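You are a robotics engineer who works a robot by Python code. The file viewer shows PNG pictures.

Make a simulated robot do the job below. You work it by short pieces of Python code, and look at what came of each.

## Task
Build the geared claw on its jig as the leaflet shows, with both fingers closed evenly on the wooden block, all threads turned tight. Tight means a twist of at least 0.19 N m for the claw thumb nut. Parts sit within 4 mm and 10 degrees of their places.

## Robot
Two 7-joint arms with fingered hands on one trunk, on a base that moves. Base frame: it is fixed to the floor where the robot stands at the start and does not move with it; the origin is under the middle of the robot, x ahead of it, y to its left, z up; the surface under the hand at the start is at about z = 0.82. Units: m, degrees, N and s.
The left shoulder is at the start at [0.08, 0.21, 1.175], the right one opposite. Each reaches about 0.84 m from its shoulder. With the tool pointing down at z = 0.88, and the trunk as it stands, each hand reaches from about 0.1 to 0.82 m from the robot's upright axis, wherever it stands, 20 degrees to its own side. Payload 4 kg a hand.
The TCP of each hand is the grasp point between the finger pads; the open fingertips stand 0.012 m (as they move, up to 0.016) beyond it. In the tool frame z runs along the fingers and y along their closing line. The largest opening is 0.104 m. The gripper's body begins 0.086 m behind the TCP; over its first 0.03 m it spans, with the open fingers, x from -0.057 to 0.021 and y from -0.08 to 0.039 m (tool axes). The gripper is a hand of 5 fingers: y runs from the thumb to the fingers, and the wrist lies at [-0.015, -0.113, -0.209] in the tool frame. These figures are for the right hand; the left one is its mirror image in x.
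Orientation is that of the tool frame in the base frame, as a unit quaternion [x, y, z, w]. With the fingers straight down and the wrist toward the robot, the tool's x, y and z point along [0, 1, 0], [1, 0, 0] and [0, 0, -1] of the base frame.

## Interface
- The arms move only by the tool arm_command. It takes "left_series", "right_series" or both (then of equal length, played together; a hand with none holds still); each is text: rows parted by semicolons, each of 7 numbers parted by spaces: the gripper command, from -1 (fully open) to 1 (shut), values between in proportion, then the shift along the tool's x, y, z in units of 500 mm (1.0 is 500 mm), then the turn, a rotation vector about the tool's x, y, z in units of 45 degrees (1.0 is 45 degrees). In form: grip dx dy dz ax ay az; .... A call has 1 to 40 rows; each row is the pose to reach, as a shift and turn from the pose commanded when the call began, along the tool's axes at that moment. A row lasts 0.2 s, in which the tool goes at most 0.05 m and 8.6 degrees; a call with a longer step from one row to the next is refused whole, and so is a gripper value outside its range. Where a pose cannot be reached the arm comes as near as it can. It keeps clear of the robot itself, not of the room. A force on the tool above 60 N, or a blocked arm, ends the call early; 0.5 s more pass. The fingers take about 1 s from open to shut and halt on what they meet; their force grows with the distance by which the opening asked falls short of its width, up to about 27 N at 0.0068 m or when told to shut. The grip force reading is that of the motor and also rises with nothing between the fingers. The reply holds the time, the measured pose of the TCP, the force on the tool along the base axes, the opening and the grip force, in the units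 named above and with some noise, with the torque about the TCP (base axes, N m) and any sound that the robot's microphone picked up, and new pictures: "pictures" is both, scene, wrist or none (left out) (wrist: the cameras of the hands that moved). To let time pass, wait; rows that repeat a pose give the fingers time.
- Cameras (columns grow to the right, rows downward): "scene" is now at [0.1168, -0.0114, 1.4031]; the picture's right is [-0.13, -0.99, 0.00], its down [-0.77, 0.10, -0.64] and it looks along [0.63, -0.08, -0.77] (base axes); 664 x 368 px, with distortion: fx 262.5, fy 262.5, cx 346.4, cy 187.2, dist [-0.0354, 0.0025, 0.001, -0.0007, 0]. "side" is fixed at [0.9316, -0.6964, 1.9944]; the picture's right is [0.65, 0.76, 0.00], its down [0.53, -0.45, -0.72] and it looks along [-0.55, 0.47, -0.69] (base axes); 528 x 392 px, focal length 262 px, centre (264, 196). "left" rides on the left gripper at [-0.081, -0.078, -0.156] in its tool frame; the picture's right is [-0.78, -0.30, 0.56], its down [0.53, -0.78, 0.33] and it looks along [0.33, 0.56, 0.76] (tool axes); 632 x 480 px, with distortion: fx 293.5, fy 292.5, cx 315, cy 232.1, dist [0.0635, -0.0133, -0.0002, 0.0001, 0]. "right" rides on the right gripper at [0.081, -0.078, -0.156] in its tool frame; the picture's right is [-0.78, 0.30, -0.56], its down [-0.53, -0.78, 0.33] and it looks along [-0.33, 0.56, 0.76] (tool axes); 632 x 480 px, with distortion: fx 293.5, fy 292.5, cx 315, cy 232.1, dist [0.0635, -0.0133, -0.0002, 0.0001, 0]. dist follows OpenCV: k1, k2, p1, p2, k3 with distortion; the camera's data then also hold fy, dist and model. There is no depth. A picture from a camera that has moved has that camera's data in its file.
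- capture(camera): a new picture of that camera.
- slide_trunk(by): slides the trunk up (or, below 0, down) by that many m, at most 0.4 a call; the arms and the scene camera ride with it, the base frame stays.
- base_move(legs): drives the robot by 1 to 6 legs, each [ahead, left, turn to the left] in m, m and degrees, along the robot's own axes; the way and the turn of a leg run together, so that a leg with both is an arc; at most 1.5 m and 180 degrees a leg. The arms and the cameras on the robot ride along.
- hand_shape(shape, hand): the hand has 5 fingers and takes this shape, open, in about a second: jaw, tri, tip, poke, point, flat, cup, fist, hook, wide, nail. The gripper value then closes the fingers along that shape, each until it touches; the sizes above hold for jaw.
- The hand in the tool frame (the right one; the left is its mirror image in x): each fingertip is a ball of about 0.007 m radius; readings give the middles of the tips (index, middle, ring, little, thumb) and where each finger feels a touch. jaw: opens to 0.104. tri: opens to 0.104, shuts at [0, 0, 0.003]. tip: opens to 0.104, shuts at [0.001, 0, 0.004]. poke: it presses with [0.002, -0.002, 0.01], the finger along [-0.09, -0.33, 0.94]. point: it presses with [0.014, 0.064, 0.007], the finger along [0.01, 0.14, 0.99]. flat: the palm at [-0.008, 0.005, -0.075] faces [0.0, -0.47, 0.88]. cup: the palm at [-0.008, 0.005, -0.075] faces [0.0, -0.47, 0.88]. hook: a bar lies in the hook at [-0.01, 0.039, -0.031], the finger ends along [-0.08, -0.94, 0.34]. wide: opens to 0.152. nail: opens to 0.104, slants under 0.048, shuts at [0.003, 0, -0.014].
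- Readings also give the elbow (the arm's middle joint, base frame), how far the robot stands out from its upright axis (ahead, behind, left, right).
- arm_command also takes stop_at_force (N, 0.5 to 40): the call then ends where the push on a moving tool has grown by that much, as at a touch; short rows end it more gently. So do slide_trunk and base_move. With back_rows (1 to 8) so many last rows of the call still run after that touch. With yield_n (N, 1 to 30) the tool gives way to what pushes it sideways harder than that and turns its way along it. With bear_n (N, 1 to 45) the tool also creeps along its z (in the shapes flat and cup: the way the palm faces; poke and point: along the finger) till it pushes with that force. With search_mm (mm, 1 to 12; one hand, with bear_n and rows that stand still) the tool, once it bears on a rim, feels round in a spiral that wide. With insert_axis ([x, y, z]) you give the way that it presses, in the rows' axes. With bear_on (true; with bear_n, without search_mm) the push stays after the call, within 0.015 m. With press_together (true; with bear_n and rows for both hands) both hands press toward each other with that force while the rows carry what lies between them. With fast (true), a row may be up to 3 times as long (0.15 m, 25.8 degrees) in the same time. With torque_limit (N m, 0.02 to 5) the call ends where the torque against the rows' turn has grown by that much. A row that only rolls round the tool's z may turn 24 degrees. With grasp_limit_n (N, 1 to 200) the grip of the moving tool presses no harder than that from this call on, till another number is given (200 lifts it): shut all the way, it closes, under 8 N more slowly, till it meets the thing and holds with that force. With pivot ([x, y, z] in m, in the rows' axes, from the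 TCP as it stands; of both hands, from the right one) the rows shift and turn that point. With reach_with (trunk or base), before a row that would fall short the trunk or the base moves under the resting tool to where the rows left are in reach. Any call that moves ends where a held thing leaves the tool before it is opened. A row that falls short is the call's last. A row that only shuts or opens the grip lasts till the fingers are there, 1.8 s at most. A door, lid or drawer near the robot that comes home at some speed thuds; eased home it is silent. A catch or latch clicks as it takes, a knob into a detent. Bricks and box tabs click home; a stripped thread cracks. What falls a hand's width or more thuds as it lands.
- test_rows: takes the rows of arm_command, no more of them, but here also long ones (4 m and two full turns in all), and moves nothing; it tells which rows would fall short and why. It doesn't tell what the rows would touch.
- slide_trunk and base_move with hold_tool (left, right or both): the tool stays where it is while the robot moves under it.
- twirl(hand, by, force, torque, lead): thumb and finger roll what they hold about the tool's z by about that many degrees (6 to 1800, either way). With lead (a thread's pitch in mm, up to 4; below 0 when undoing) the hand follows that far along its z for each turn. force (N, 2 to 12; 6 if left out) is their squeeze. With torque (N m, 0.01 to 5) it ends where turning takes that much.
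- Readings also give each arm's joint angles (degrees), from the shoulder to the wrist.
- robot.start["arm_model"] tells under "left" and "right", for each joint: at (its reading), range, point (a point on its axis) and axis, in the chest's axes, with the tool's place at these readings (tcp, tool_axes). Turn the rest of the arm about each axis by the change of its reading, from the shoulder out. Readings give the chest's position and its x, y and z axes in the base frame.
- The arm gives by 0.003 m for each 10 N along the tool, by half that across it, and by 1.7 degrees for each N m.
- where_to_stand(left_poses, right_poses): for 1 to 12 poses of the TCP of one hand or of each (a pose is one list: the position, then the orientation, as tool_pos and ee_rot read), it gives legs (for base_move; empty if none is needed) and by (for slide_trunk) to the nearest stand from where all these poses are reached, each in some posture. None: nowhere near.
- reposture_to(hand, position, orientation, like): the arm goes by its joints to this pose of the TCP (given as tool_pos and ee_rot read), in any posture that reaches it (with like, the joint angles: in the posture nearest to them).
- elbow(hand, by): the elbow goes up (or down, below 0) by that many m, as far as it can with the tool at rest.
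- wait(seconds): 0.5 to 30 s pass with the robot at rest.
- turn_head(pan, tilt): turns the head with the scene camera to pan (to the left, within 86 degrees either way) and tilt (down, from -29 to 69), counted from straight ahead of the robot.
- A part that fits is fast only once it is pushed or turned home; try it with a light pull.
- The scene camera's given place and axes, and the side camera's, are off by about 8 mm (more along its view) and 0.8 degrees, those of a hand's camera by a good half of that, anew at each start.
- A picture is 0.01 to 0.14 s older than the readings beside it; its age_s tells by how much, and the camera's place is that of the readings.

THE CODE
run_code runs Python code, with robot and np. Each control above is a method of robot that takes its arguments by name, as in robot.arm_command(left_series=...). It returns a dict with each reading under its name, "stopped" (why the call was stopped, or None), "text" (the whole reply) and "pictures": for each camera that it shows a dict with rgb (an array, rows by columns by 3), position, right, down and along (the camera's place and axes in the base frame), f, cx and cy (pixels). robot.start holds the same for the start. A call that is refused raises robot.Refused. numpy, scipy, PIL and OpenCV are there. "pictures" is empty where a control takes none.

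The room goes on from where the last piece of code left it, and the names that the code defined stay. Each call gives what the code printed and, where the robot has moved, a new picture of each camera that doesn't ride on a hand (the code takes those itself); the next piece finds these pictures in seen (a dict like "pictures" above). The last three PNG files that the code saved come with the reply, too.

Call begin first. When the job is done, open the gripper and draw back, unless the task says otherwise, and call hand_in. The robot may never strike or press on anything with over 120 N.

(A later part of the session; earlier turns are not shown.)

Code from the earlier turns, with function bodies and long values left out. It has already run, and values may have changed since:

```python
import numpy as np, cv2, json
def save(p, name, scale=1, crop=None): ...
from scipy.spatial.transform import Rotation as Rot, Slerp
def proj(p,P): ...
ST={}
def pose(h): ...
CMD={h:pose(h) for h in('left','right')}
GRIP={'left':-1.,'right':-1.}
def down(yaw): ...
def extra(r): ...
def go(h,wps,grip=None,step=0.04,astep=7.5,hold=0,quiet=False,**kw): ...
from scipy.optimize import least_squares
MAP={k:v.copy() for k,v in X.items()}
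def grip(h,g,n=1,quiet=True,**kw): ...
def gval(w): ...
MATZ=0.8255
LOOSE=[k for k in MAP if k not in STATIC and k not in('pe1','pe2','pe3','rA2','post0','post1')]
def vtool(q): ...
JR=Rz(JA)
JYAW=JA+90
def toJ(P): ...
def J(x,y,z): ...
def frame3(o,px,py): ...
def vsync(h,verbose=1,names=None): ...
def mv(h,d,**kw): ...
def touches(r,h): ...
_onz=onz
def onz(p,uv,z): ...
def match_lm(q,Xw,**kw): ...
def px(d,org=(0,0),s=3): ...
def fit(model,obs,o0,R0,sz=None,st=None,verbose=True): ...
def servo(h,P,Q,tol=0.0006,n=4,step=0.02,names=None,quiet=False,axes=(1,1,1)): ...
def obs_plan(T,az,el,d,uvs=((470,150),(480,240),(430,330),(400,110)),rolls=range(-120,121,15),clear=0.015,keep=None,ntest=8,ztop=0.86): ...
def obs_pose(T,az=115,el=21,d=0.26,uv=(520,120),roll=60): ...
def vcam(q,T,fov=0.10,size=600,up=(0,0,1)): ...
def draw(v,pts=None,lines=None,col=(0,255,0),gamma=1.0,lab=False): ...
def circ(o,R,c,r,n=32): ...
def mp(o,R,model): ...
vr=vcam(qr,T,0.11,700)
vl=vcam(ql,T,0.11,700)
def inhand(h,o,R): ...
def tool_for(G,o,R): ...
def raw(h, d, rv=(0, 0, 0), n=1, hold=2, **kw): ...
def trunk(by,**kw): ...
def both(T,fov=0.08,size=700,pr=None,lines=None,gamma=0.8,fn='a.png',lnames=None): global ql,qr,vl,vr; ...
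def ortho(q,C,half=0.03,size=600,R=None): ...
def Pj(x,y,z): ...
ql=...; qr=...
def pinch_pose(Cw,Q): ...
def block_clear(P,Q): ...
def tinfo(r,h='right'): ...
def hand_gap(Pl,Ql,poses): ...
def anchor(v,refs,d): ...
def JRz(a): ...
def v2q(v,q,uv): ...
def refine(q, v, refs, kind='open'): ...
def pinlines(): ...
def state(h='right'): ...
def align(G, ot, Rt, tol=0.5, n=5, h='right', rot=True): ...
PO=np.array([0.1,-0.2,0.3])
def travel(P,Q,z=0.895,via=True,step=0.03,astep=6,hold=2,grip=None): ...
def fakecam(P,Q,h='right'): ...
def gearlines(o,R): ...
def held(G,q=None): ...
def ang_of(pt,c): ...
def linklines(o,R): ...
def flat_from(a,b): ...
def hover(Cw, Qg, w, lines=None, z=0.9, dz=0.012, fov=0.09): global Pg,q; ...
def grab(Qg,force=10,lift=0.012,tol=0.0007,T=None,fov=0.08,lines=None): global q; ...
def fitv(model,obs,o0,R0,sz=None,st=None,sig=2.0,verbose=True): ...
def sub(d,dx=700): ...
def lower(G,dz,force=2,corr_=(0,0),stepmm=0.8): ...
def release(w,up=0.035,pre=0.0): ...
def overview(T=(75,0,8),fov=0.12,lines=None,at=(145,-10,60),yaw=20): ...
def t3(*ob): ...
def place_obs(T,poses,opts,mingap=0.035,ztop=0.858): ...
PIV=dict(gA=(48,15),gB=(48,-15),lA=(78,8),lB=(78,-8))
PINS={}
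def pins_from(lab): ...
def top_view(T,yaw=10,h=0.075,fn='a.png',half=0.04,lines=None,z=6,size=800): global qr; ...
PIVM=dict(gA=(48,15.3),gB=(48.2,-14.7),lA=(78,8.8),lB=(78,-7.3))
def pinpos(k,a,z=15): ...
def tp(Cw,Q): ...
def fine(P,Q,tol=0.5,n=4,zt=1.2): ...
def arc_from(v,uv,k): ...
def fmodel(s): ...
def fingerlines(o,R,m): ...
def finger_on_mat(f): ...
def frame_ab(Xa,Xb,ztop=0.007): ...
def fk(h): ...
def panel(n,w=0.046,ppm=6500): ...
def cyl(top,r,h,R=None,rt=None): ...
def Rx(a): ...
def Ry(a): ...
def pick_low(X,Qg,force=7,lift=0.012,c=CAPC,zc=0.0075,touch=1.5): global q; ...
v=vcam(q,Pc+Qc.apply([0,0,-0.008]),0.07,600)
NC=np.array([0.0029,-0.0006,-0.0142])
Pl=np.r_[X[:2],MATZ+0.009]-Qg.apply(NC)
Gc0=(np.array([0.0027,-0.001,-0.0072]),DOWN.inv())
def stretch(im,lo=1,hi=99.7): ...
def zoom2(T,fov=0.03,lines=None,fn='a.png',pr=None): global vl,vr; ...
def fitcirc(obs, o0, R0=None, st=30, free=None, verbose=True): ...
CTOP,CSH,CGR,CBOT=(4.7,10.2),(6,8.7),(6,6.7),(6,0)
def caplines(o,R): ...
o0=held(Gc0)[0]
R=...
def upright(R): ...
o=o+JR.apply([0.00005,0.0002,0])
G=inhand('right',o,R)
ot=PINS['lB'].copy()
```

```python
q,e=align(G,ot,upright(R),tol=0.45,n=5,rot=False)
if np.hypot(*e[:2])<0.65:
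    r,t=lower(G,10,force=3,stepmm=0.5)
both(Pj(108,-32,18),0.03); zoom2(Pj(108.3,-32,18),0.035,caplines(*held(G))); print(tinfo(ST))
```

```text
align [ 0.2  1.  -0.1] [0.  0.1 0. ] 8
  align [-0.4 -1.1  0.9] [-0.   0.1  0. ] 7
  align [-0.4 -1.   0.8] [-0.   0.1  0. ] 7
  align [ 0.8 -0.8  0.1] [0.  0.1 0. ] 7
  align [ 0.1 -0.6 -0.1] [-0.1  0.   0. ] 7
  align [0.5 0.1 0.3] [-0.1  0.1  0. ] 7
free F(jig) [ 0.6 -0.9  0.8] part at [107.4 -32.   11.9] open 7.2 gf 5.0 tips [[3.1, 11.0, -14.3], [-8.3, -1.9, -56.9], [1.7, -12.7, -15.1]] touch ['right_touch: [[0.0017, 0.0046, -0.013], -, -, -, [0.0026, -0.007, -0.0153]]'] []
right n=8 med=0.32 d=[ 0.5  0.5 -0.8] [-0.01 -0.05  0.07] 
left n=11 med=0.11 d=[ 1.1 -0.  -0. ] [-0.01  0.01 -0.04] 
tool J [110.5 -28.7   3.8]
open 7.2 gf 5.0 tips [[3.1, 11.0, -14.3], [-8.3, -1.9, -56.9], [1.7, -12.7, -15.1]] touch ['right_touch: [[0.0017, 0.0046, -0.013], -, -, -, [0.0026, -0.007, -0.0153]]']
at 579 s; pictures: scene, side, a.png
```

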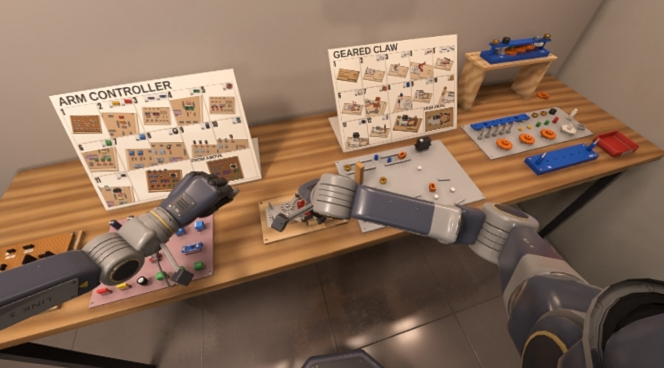

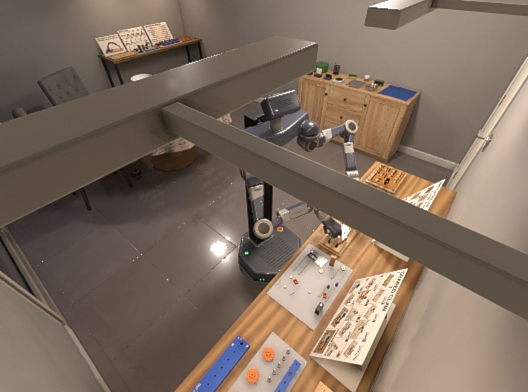

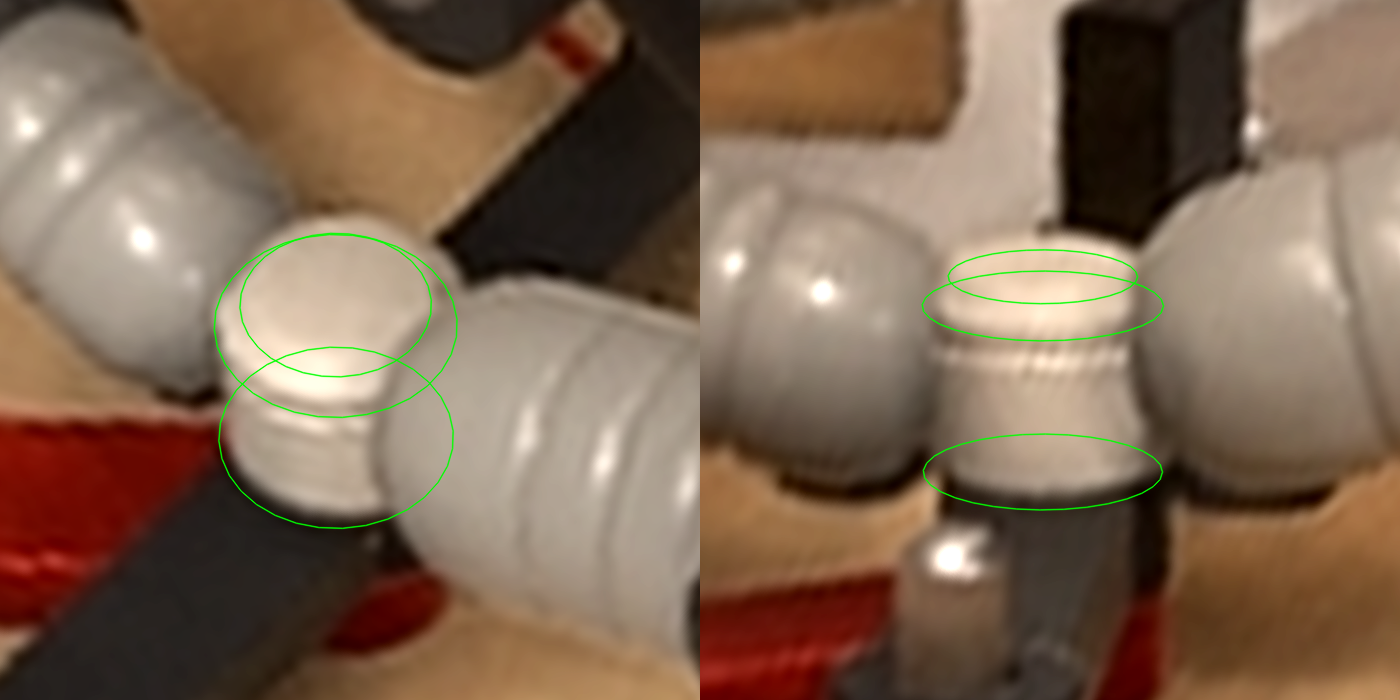

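```python
r,t=lower(G,4,force=5,stepmm=0.4); print(extra(r))
both(Pj(108,-32,18),0.03); zoom2(Pj(108.3,-32,18),0.035,caplines(np.r_[ot[:2],Pj(0,0,12)[2]],JR)); print(tinfo(ST))
```

```text
stop F(jig) [ 0.  -0.3  1.5] part at [107.8 -31.6  10.3] open 7.4 gf 4.8 tips [[4.4, 9.7, -14.1], [-8.3, -1.9, -56.9], [1.7, -12.7, -15.1]] touch ['right_touch: [[0.0013, 0.004, -0.0127], -, -, -, [0.0028, -0.0066, -0.0162]]'] []
["right joints allow a turn about the tool's z of: [70.0, -190.0]", "stopped in row 10 (right hand): the force on the tool changed by as much as was asked; the commanded pose now lies on the row's line, as far along as the tool got"]
right n=9 med=0.43 d=[-1.2  0.7 -0.4] [ 0.06 -0.06 -0.04] 
left n=11 med=0.16 d=[ 0.3 -0.   0.4] [0.01 0.04 0.  ] 
tool J [110.9 -28.2   2.3]
open 7.4 gf 4.8 tips [[4.4, 9.7, -14.1], [-8.3, -1.9, -56.9], [1.7, -12.7, -15.1]] touch ['right_touch: [[0.0013, 0.004, -0.0127], -, -, -, [0.0028, -0.0066, -0.0162]]']
at 582 s; pictures: scene, side, a.png
```

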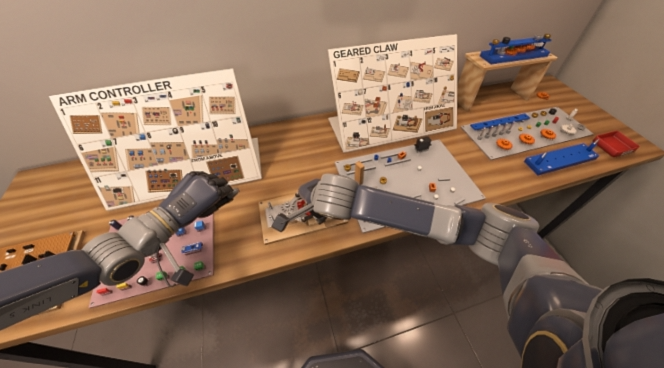

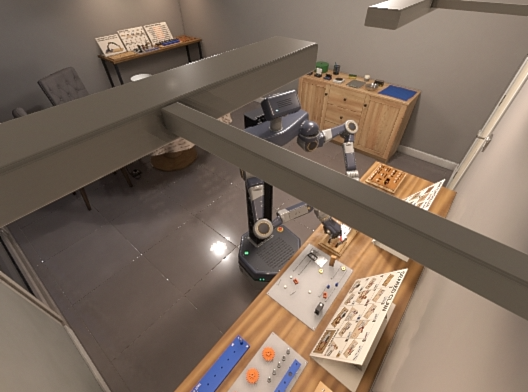

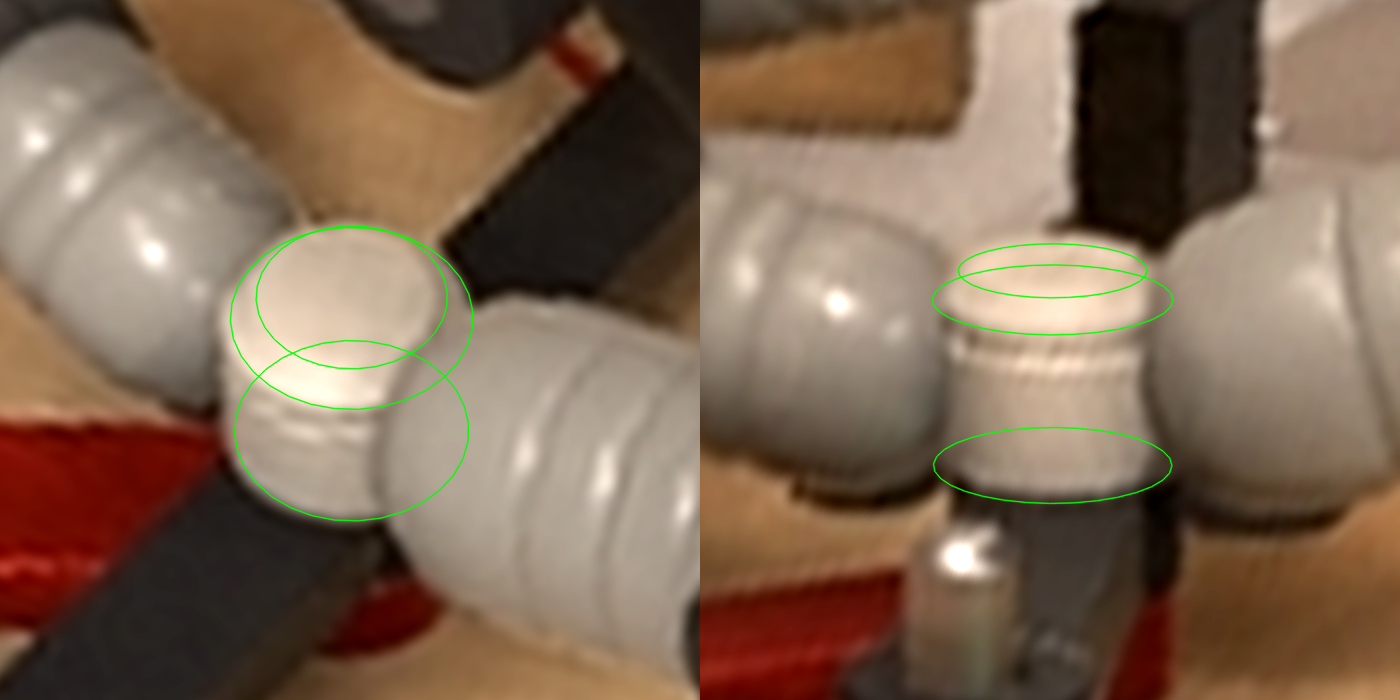

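```python
i0=vl['rgb'].copy()
r=raw('right',np.array([0,0,0.0042]),n=8,hold=2,stop_at_force=2.5); print(r['stopped'],r['right_force'],r.get('right_mean force'),tinfo(r),extra(r))
both(Pj(108,-32,18),0.03); CMD['right']=vtool(qr); zoom2(Pj(108.3,-32,14),0.045,caplines(np.r_[ot[:2],Pj(0,0,12)[2]],JR))
```

```text
None [-0.2, -1.0, 0.7] [0.18, -0.39, -0.07] open 7.1 gf 5.6 tips [[4.4, 9.7, -14.1], [-8.3, -1.9, -56.9], [1.7, -12.7, -15.1]] touch ['right_touch: [[0.0028, 0.0055, -0.0148], -, -, -, [0.0032, -0.0072, -0.0158]]'] ["right joints allow a turn about the tool's z of: [140.0, -190.0]"]
right n=8 med=0.32 d=[ 0.1  0.4 -1.1] [ 0.   -0.04 -0.03] 
left n=10 med=0.16 d=[ 0.3 -0.1  0.4] [0.01 0.04 0.  ] 
tool J [112.4 -27.1   5.3]
at 584 s; pictures: scene, side, a.png
```

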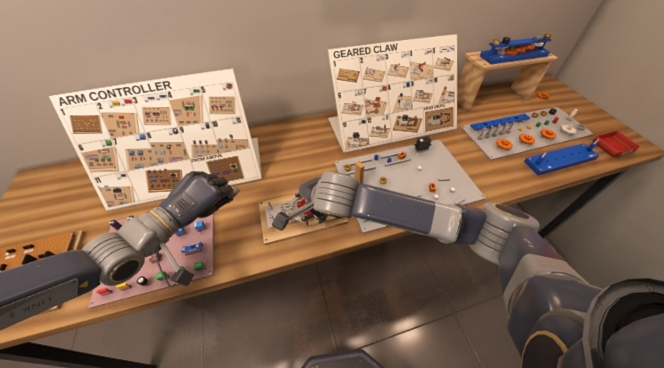

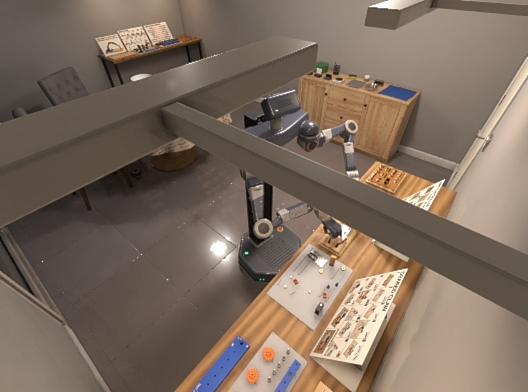

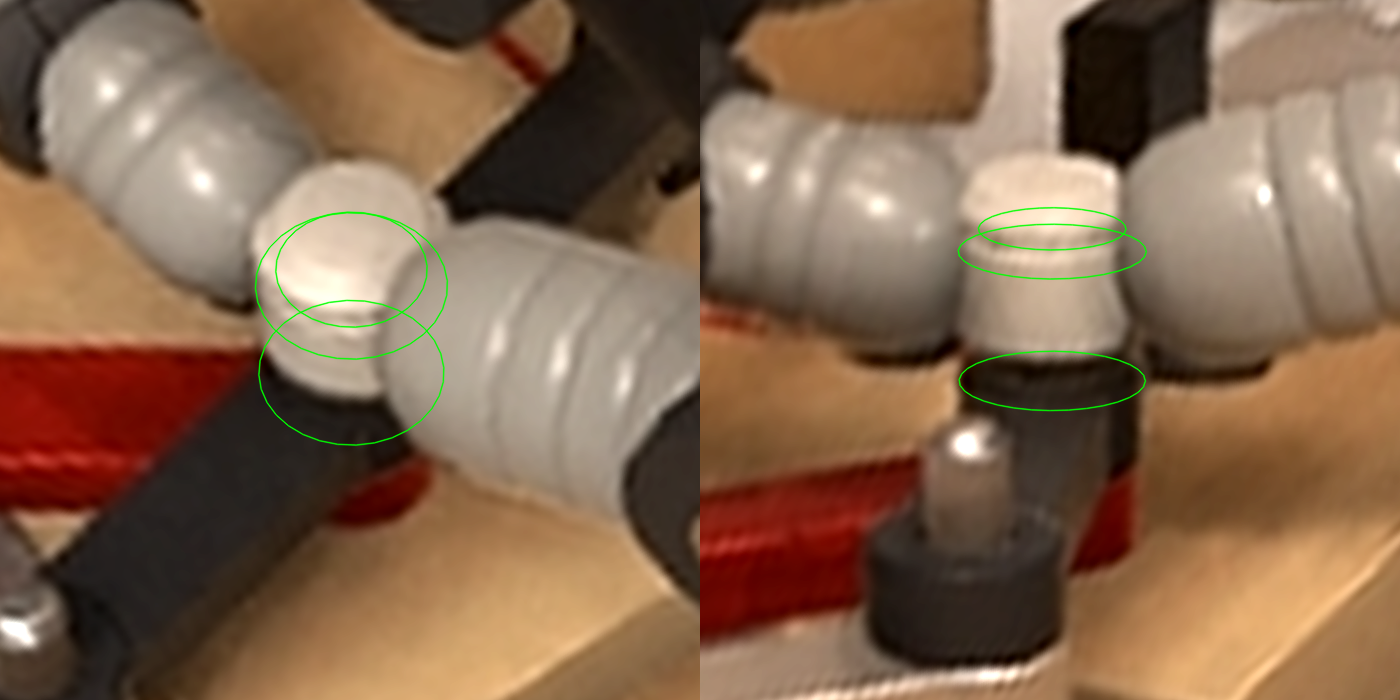

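```python
r,t=lower(G,5,force=3,stepmm=0.5)
r=grip('right',gval(0.022),2); print(tinfo(r))
r=raw('right',np.array([0,0,0.016]),n=6,hold=1); CMD['right']=pose('right')
both(Pj(108,-32,18),0.03); CMD['right']=vtool(qr); zoom2(Pj(108.3,-32,14),0.045,caplines(np.r_[ot[:2],Pj(0,0,12)[2]],JR))
```

```text
stop F(jig) [-0.1 -0.1  0.3] part at [108.4 -31.   10.9] open 7.4 gf 4.8 tips [[4.4, 9.7, -14.1], [-8.3, -1.9, -56.9], [1.7, -12.7, -15.1]] touch ['right_touch: [[0.0027, 0.004, -0.0133], -, -, -, [0.0026, -0.0069, -0.0163]]'] []
open 21.9 gf 0.0 tips [[2.2, 18.0, -13.9], [-8.4, -3.7, -47.4], [2.4, -18.7, -15.4]] touch []
right n=9 med=0.33 d=[0.9 0.9 0.7] [ 0.14 -0.09 -0.03] 
left n=7 med=0.15 d=[ 1.  -0.1 -0.1] [-0.   -0.   -0.02] 
tool J [112.1 -27.8  18.6]
at 590 s; pictures: scene, side, a.png
```

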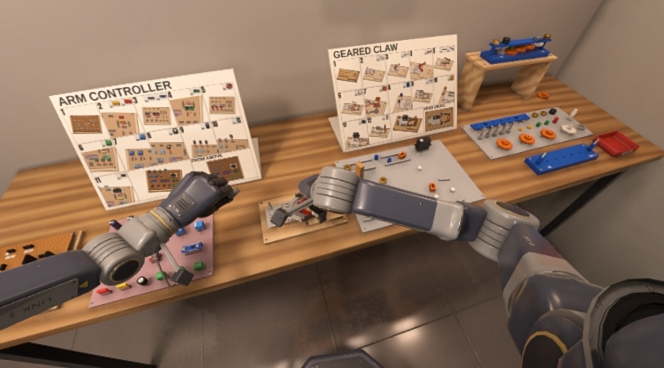

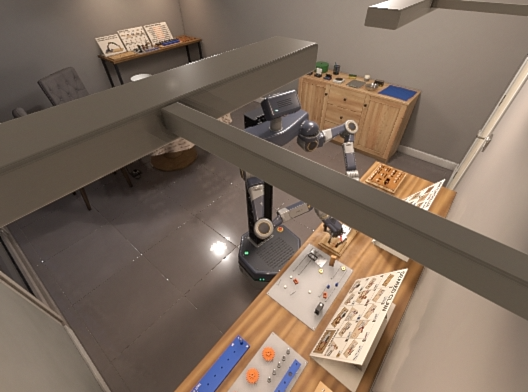

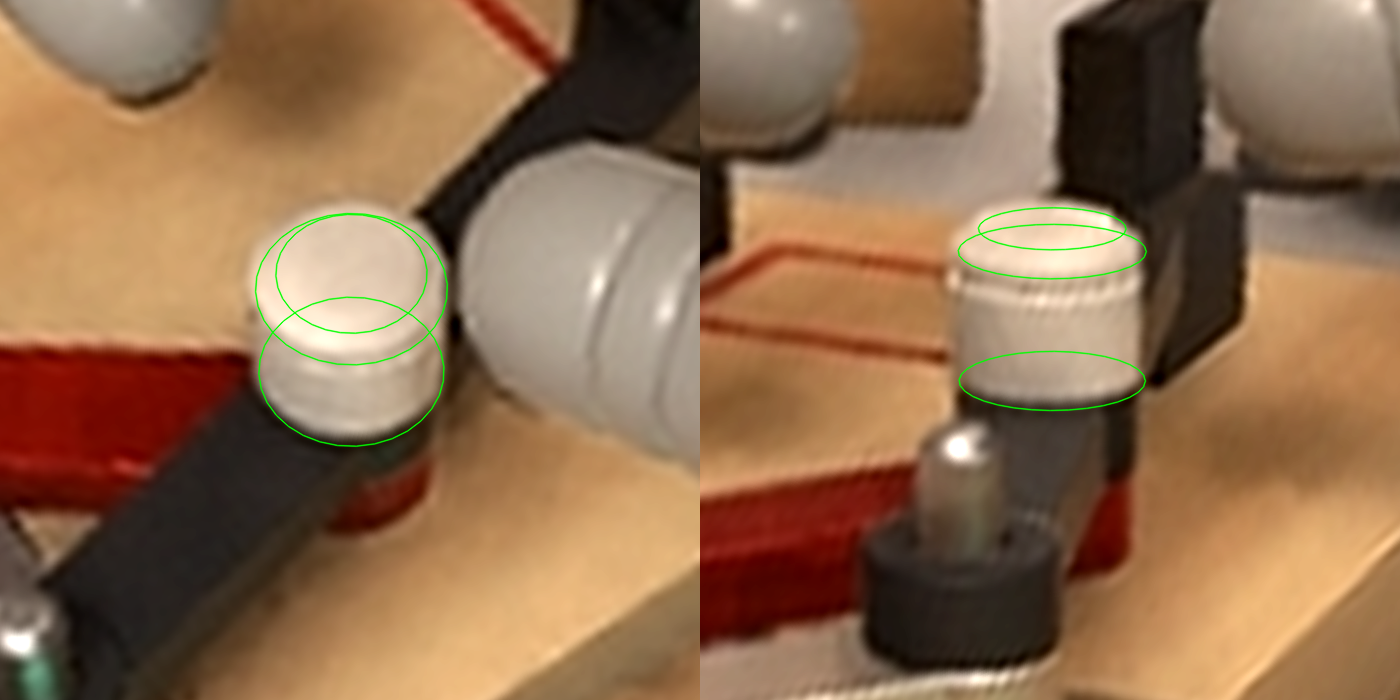

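```python
r=raw('right',np.array([0,0,0.002]),n=1,hold=0)
r=grip('right',1,2,grasp_limit_n=12); print(tinfo(r))
capc=np.r_[ot[:2],Pj(0,0,22.7)[2]]+JR.apply([0,0.0003,0])
Q=down(JYAW+13); PN=np.array([0.003,-0.0005,-0.007]); P=capc+[0,0,0.003]-Q.apply(PN)
q=fine(P,Q,tol=0.7,n=3)
log=[]
for f_ in (3,12):
    r=raw('right',np.array([0,0,-0.008]),n=16,hold=0,stop_at_force=f_); print(r['stopped'] and 'stop',r['right_force'],tinfo(r),extra(r))
    q,(Pv,Qv)=state(); CMD['right']=(Pv,Qv); print(toJ(Pv+Qv.apply(PN))-PO)
both(Pj(108,-32,18),0.03); zoom2(Pj(108.3,-32,14),0.045,caplines(np.r_[ot[:2],Pj(0,0,12)[2]],JR))
```

```text
open 0.1 gf 12.4 tips [[4.9, 4.4, -14.5], [-8.4, -3.7, -47.4], [3.1, -6.5, -14.7]] touch []
  fine [0.2 0.1 0.5] 1
stop [0.8, 0.1, 1.8] open 0.1 gf 11.4 tips [[3.5, 3.0, -13.2], [-8.0, -3.1, -58.3], [0.3, -7.4, -16.2]] touch [] ["right joints allow a turn about the tool's z of: [140.0, -190.0]", "stopped in row 16 (right hand): the force on the tool changed by as much as was asked; the commanded pose now lies on the row's line, as far along as the tool got"]
[107.1452 -32.6787  20.534 ]
stop [0.1, -0.1, 4.2] open 0.1 gf 11.7 tips [[4.7, 2.8, -15.2], [-8.0, -3.1, -58.3], [0.3, -7.4, -16.2]] touch [] ["right joints allow a turn about the tool's z of: [140.0, -190.0]", 'heard: snap', "stopped in row 16 (right hand): the force on the tool changed by as much as was asked; the commanded pose now lies on the row's line, as far along as the tool got"]
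[107.6236 -31.8592  20.1736]
right n=10 med=0.22 d=[ 0.8 -0.6 -1.6] [0.07 0.01 0.01] 
left n=11 med=0.12 d=[0.4 0.  0.4] [ 0.03  0.03 -0.01] 
tool J [110.5 -30.8  13.5]
at 601 s; pictures: scene, side, a.png
```

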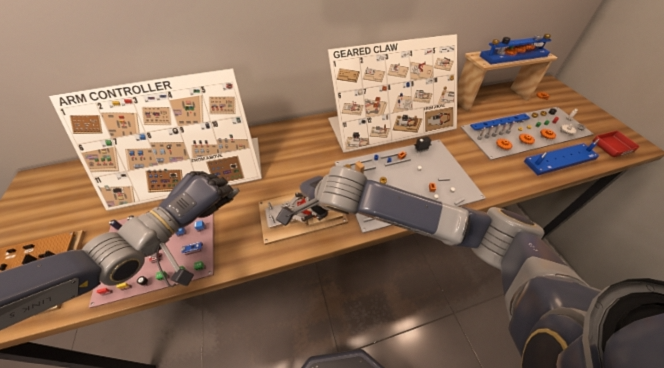

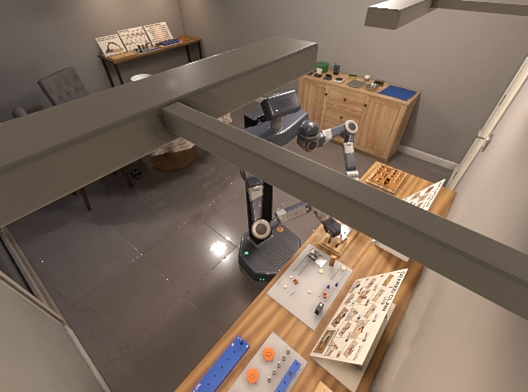

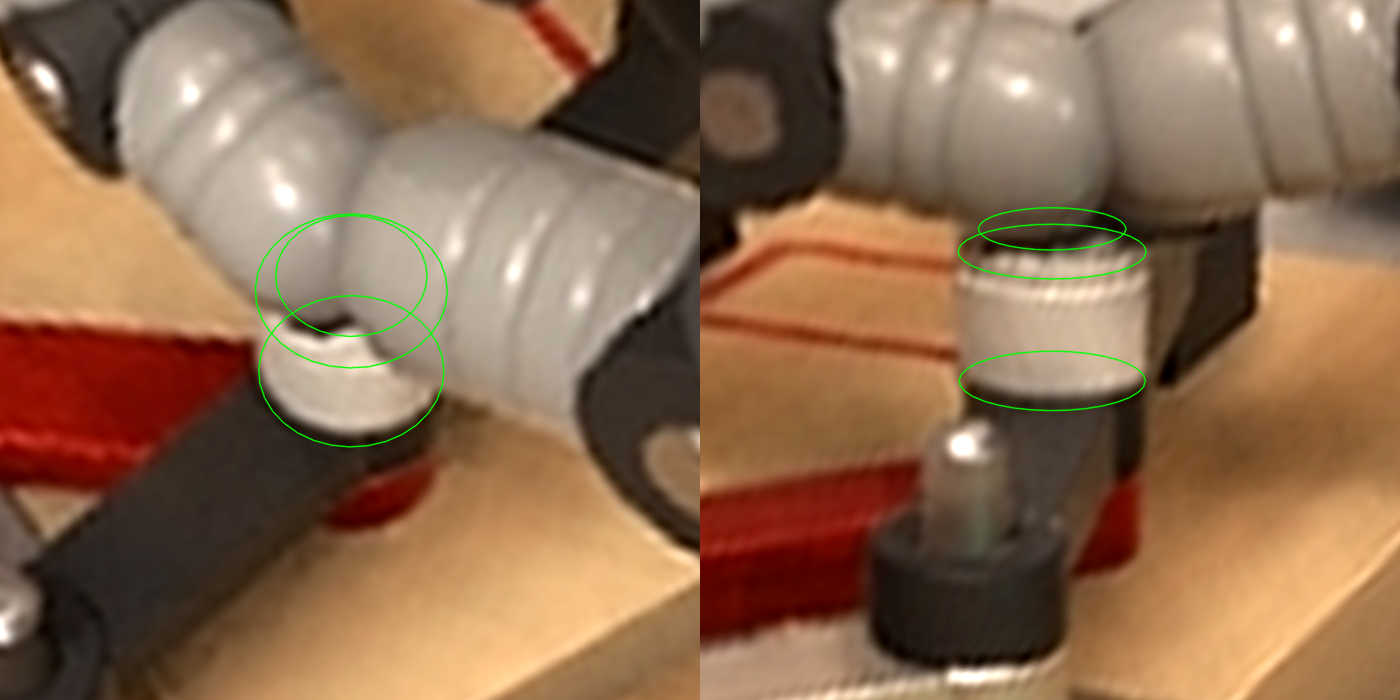

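```python
r=raw('right',np.array([0,0,0.006]),n=3,hold=0)
r=grip('right',gval(0.022),2)
q,(Pv,Qv)=state(); CMD['right']=(Pv,Qv)
def cage_pose(k,a,yaw,z=19.5):
    Q=down(JYAW+yaw); return pinpos(k,a,z)-Q.apply(NC),Q
both(Pj(108,-32,18),0.05); CMD['right']=vtool(qr)
P,Q=cage_pose('lB',-38.5,20); print(toJ(pinpos('lB',-38.5))-PO)
```

```text
right n=9 med=0.24 d=[ 0.3 -0.  -0.4] [ 0.06  0.02 -0.01] 
left n=9 med=0.18 d=[ 1.1 -0.2 -0.3] [-0.01 -0.   -0.03] 
tool J [111.5 -30.9  19.1]
[109.3043 -32.2006  15.    ]
at 603 s; pictures: scene, side, a.png
```

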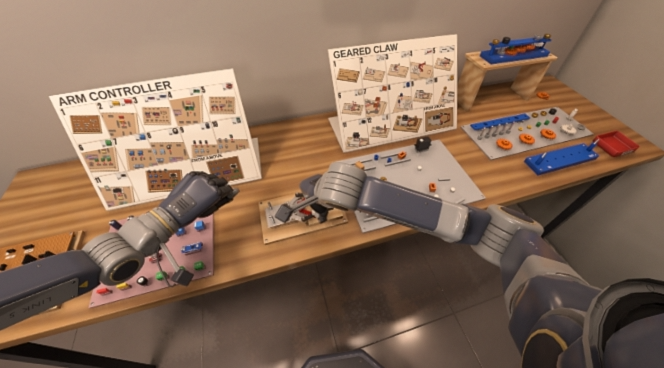

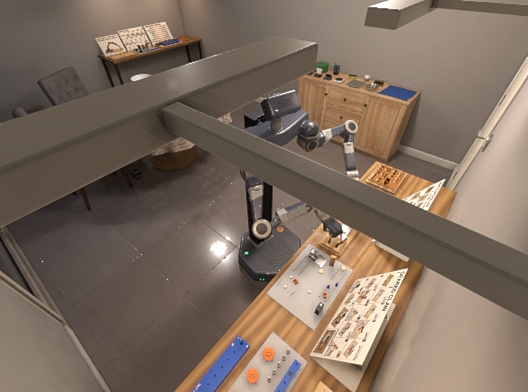

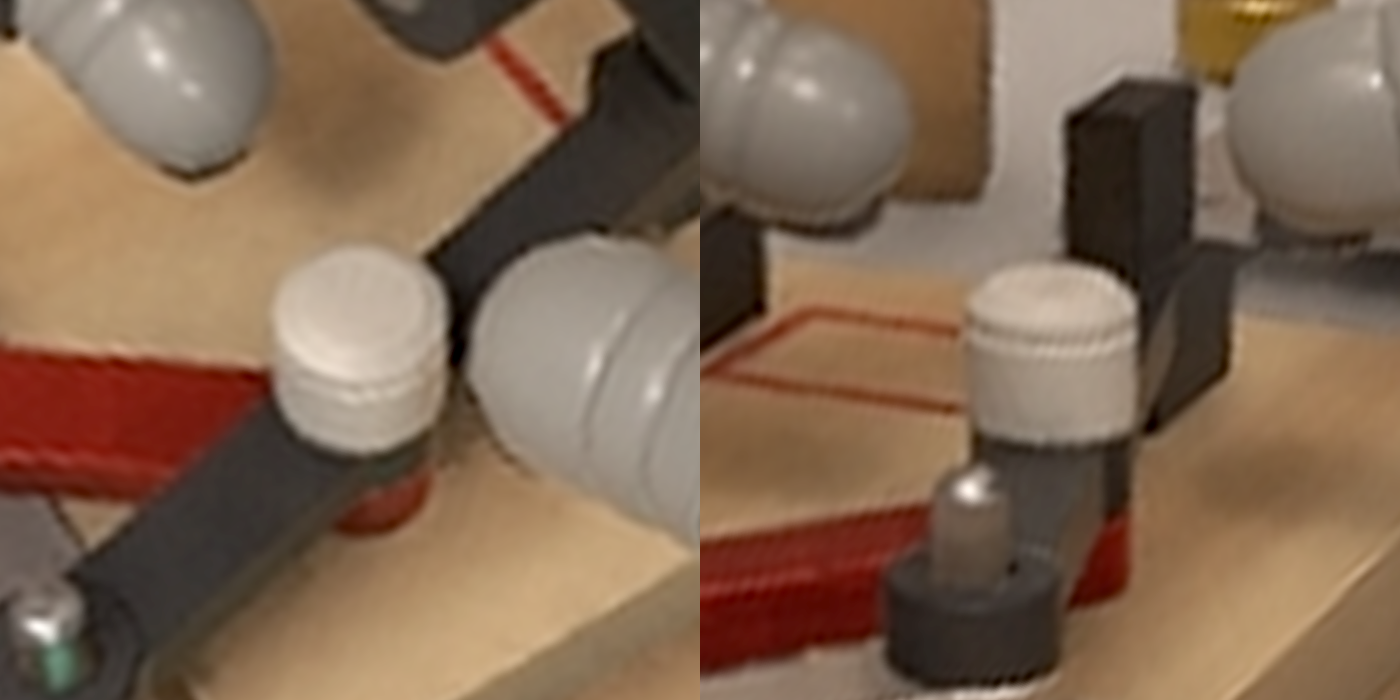

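```python
def arcp(k,a,z,rad=39.4): return Pj(PIVM[k][0]+rad*np.cos(np.radians(a)),PIVM[k][1]+rad*np.sin(np.radians(a)),z)
def cage_pose(k,a,yaw,z=20.5):
    Q=down(JYAW+yaw); return arcp(k,a,z)-Q.apply(NC),Q
P,Q=cage_pose('lB',-39,-28)
go('right',[(P+[0,0,0.013],Q)],hold=1,quiet=True,step=0.01,astep=5)
q=fine(P+[0,0,0.013],Q,tol=0.8,n=2)
r=raw('right',np.array([0,0,-0.013]),n=10,hold=0,stop_at_force=3); print(r['stopped'])
q=fine(P,Q,tol=0.8,n=2,zt=0.8)
r=grip('right',gval(0.0135),2); print(tinfo(r))
both(Pj(100,-28,15),0.07); CMD['right']=vtool(qr)
```

```text
fine [-0.2  0.3  0.3] 2
None
  fine [0.3 0.2 0.3] 2
open 13.3 gf 0.1 tips [[3.3, 14.0, -14.0], [-8.7, -4.5, -47.6], [2.4, -14.5, -15.1]] touch []
right n=25 med=0.27 d=[ 0.2 -0.6 -1.4] [-0.03 -0.   -0.01] 
left n=15 med=0.11 d=[ 2.7 -0.3 -0.9] [-0.09 -0.   -0.1 ] 
tool J [111.8 -32.9   6.8]
at 612 s; pictures: scene, side, a.png
```

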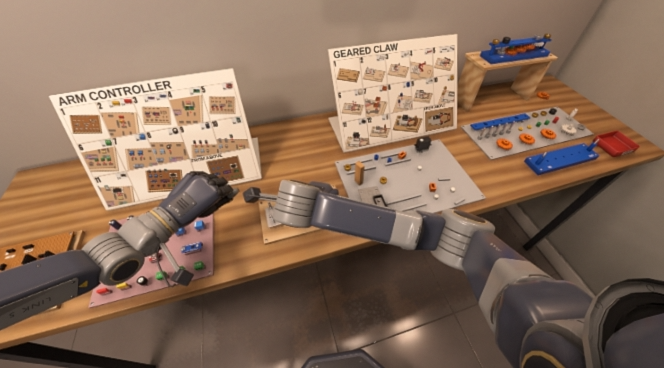

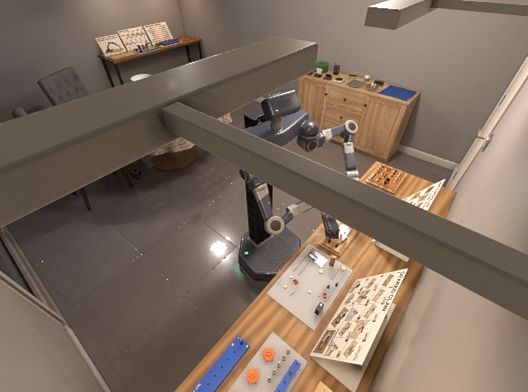

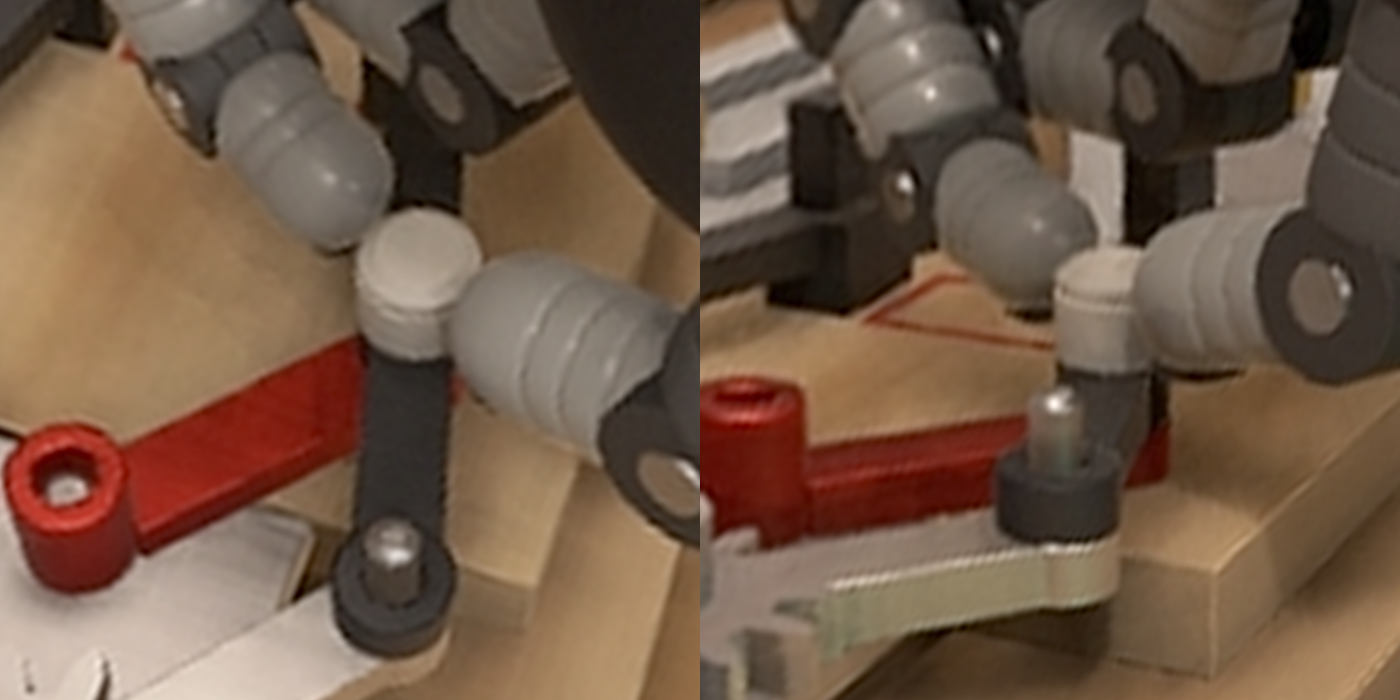

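```python
print('gap',hand_gap(*pose('left'),[CMD['right']]))
wps=[cage_pose('lB',a,-28) for a in np.linspace(-38,-23,16)]
r=go('right',wps,stop_at_force=4,quiet=True); print(r['stopped'],r['right_force'],tinfo(r))
both(Pj(100,0,10),0.12); CMD['right']=vtool(qr)
```

```text
gap 0.040907533401517766
None [-0.5, -0.3, -0.1] open 13.8 gf 0.1 tips [[3.3, 14.0, -14.0], [-8.7, -4.5, -47.6], [3.2, -15.7, -14.8]] touch []
right n=25 med=0.22 d=[ 0.7 -0.6  0.3] [ 0.03 -0.05 -0.02] 
left n=13 med=0.10 d=[ 2.2 -0.3 -0.6] [-0.06  0.   -0.07] 
tool J [117.8 -25.3   6. ]
at 615 s; pictures: scene, side, a.png
```

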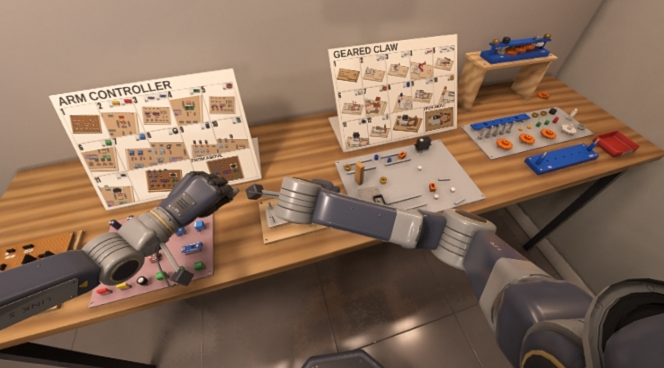

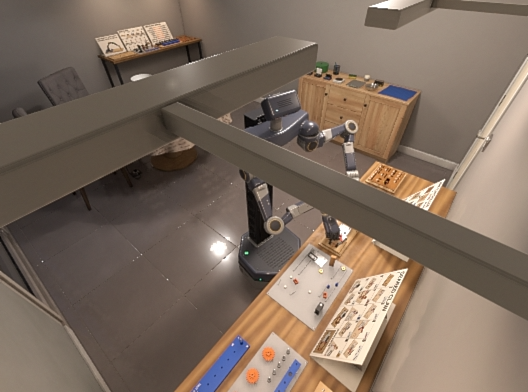

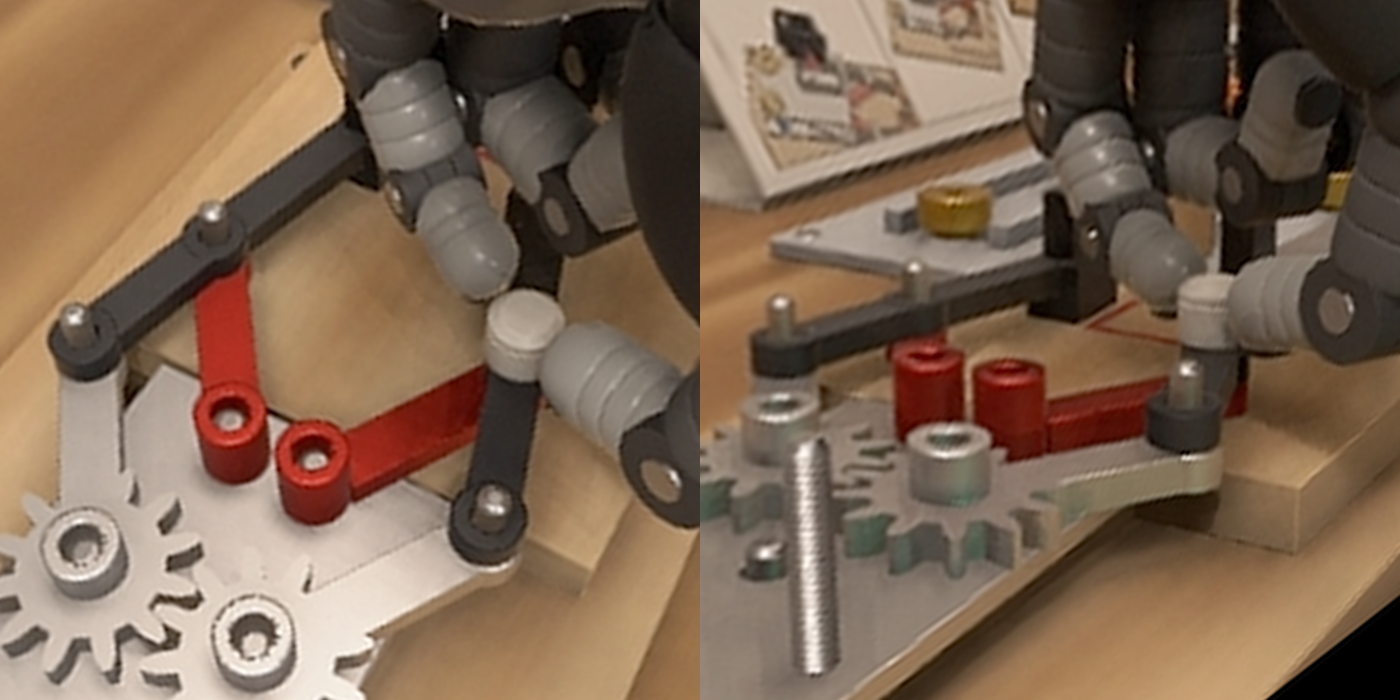

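```python
PINS['lB']=_onz(vr,(526,315),Pj(0,0,22.7)[2]); print(ang_of(PINS['lB'],PIV['lB']))
pins_from({'gA':((75,316),(780,302)),'lA':((212,212),(913,269)),'gB':((491,499),(1187,367))})
```

```text
(array([112.5, -25.5,  22.7]), -26.9, 38.7)
gA (array([78. , 40.3, 18.1]), 40.1, 39.3) 1.3
lA (array([109.1,  34.1,  17.4]), 40.1, 40.6) 1.7
gB (array([ 82.2, -34.5,  18.2]), -29.6, 39.4) 0.2
A spacing 31.64
B spacing 31.57
at 615 s; pictures: none, as the robot has not moved
```

```python
CMD['right']=cage_pose('lB',-23,-28)
wps=[cage_pose('lB',a,-28) for a in np.linspace(-22,-16,7)]
r=go('right',wps,stop_at_force=4,quiet=True); print(r['stopped'],r['right_force'],tinfo(r))
both(Pj(100,0,10),0.12); CMD['right']=vtool(qr)
```

```text
None [0.4, 0.7, -0.5] open 13.8 gf 0.1 tips [[3.3, 14.0, -14.0], [-8.7, -4.5, -47.6], [3.2, -15.7, -14.8]] touch []
right n=25 med=0.23 d=[-0.1 -0.2 -0.6] [0.11 0.04 0.05] 
left n=11 med=0.11 d=[0.3 0.1 0.3] [0.01 0.03 0.  ] 
tool J [120.5 -19.3   6.8]
at 617 s; pictures: scene, side, a.png
```

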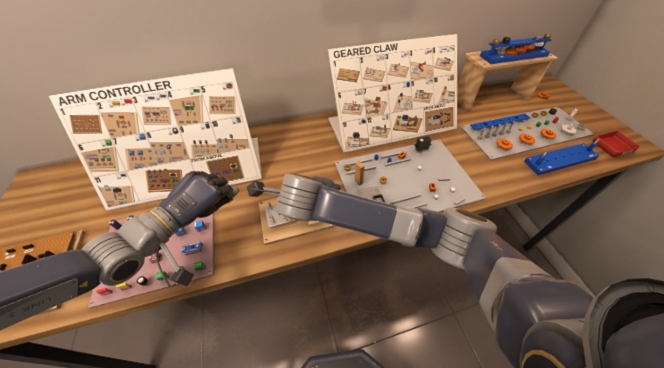

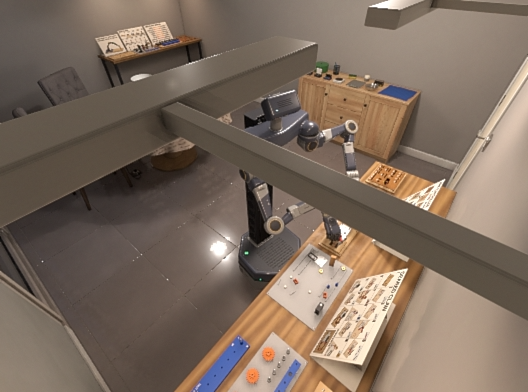

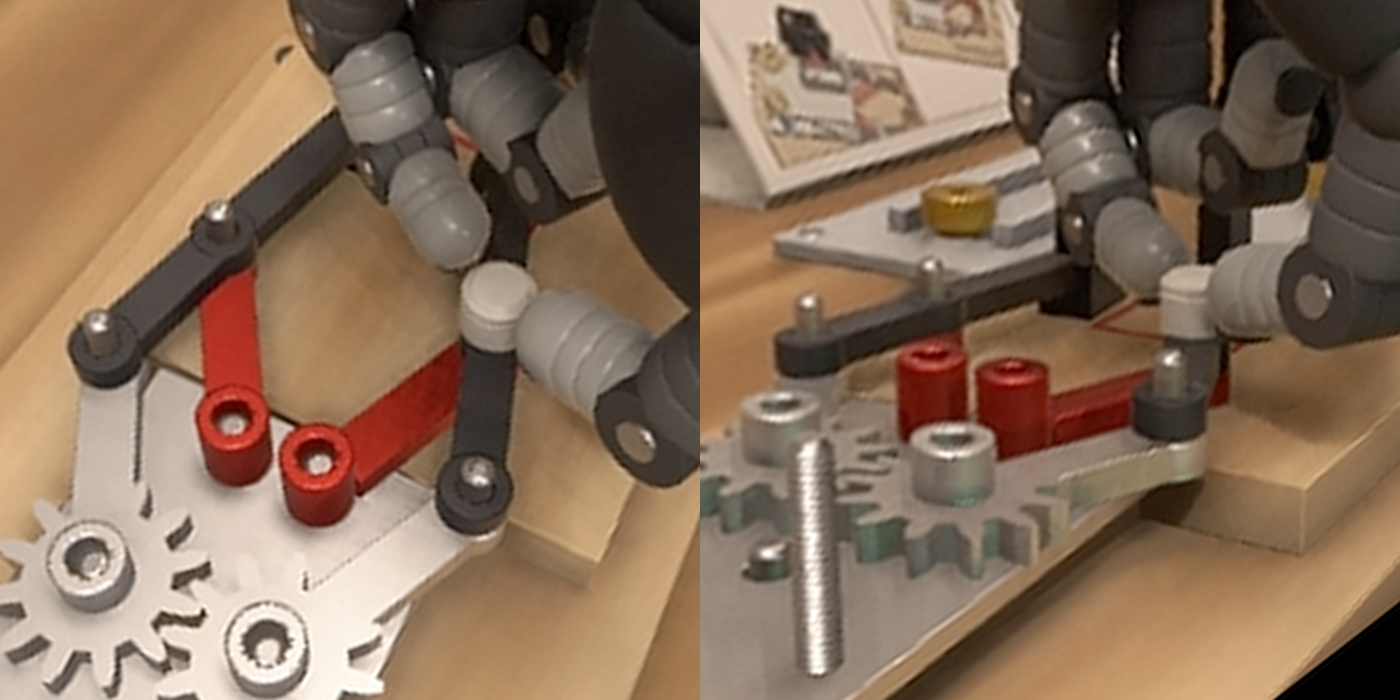

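```python
PINS['lB']=_onz(vr,(497,288),Pj(0,0,22.7)[2]); print(ang_of(PINS['lB'],PIV['lB']))
pins_from({'gA':((97,322),(808,300)),'lA':((218,211),(931,264)),'gB':((478,470),(1170,356))})
r=grip('right',gval(0.022),2)
r=raw('right',np.array([0,0,0.006]),n=4,hold=0); r=raw('right',np.array([0,0,0.03]),n=4,hold=1); CMD['right']=pose('right')
def nail_hover(X,Qg,w=0.022,lines=None,fov=0.06,zc=0.009,dz=0.016):
    global q,Pl,v
    Pl=np.r_[X[:2],MATZ+zc]-Qg.apply(NC)
    if abs(GRIP['right']-gval(w))>1e-3: grip('right',gval(w),2)
    travel(Pl+[0,0,0.035],Qg,z=0.885)
    q=vsync('right'); i1=draw(vcam(q,X,fov,600),None,lines)
    q=servo('right',Pl+[0,0,dz],Qg,tol=0.001,n=2,axes=(1,1,0.5))
    v=vcam(q,X,fov,600); save(np.hstack([i1,draw(v,None,lines)]),'a.png')
LOOSE.remove('capC')
Qg=down(15); nail_hover(MAP['capC'],Qg,lines=cyl(MAP['capC'],6.2,9.7,rt=4.7))
```

```text
(array([114.6, -19.5,  22.7]), -17.4, 38.4)
gA (array([80.5, 36.7, 18.4]), 33.7, 39.0) 1.1
lA (array([110.4,  31.7,  18.3]), 36.3, 40.1) 1.2
gB (array([ 85.1, -30.1,  18.4]), -22.1, 40.0) 1.3
A spacing 30.29
B spacing 31.38
right n=26 med=0.37 d=[-0.5  0.9  0.9] [ 0.06  0.03 -0.02] 
  servo [0.7 1.1 0.9] [ 0.19  0.01 -0.12] n=23 med=0.33 d=[0.3 0.4 0.4] [ 0.02  0.13 -0.04]
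  servo [ 0.1  0.  -0.5] [-0.15  0.18  0.14] n=24 med=0.35 d=[ 0.5 -0.1  0.2] [-0.07  0.05  0.02]
at 627 s; pictures: scene, side, a.png
```

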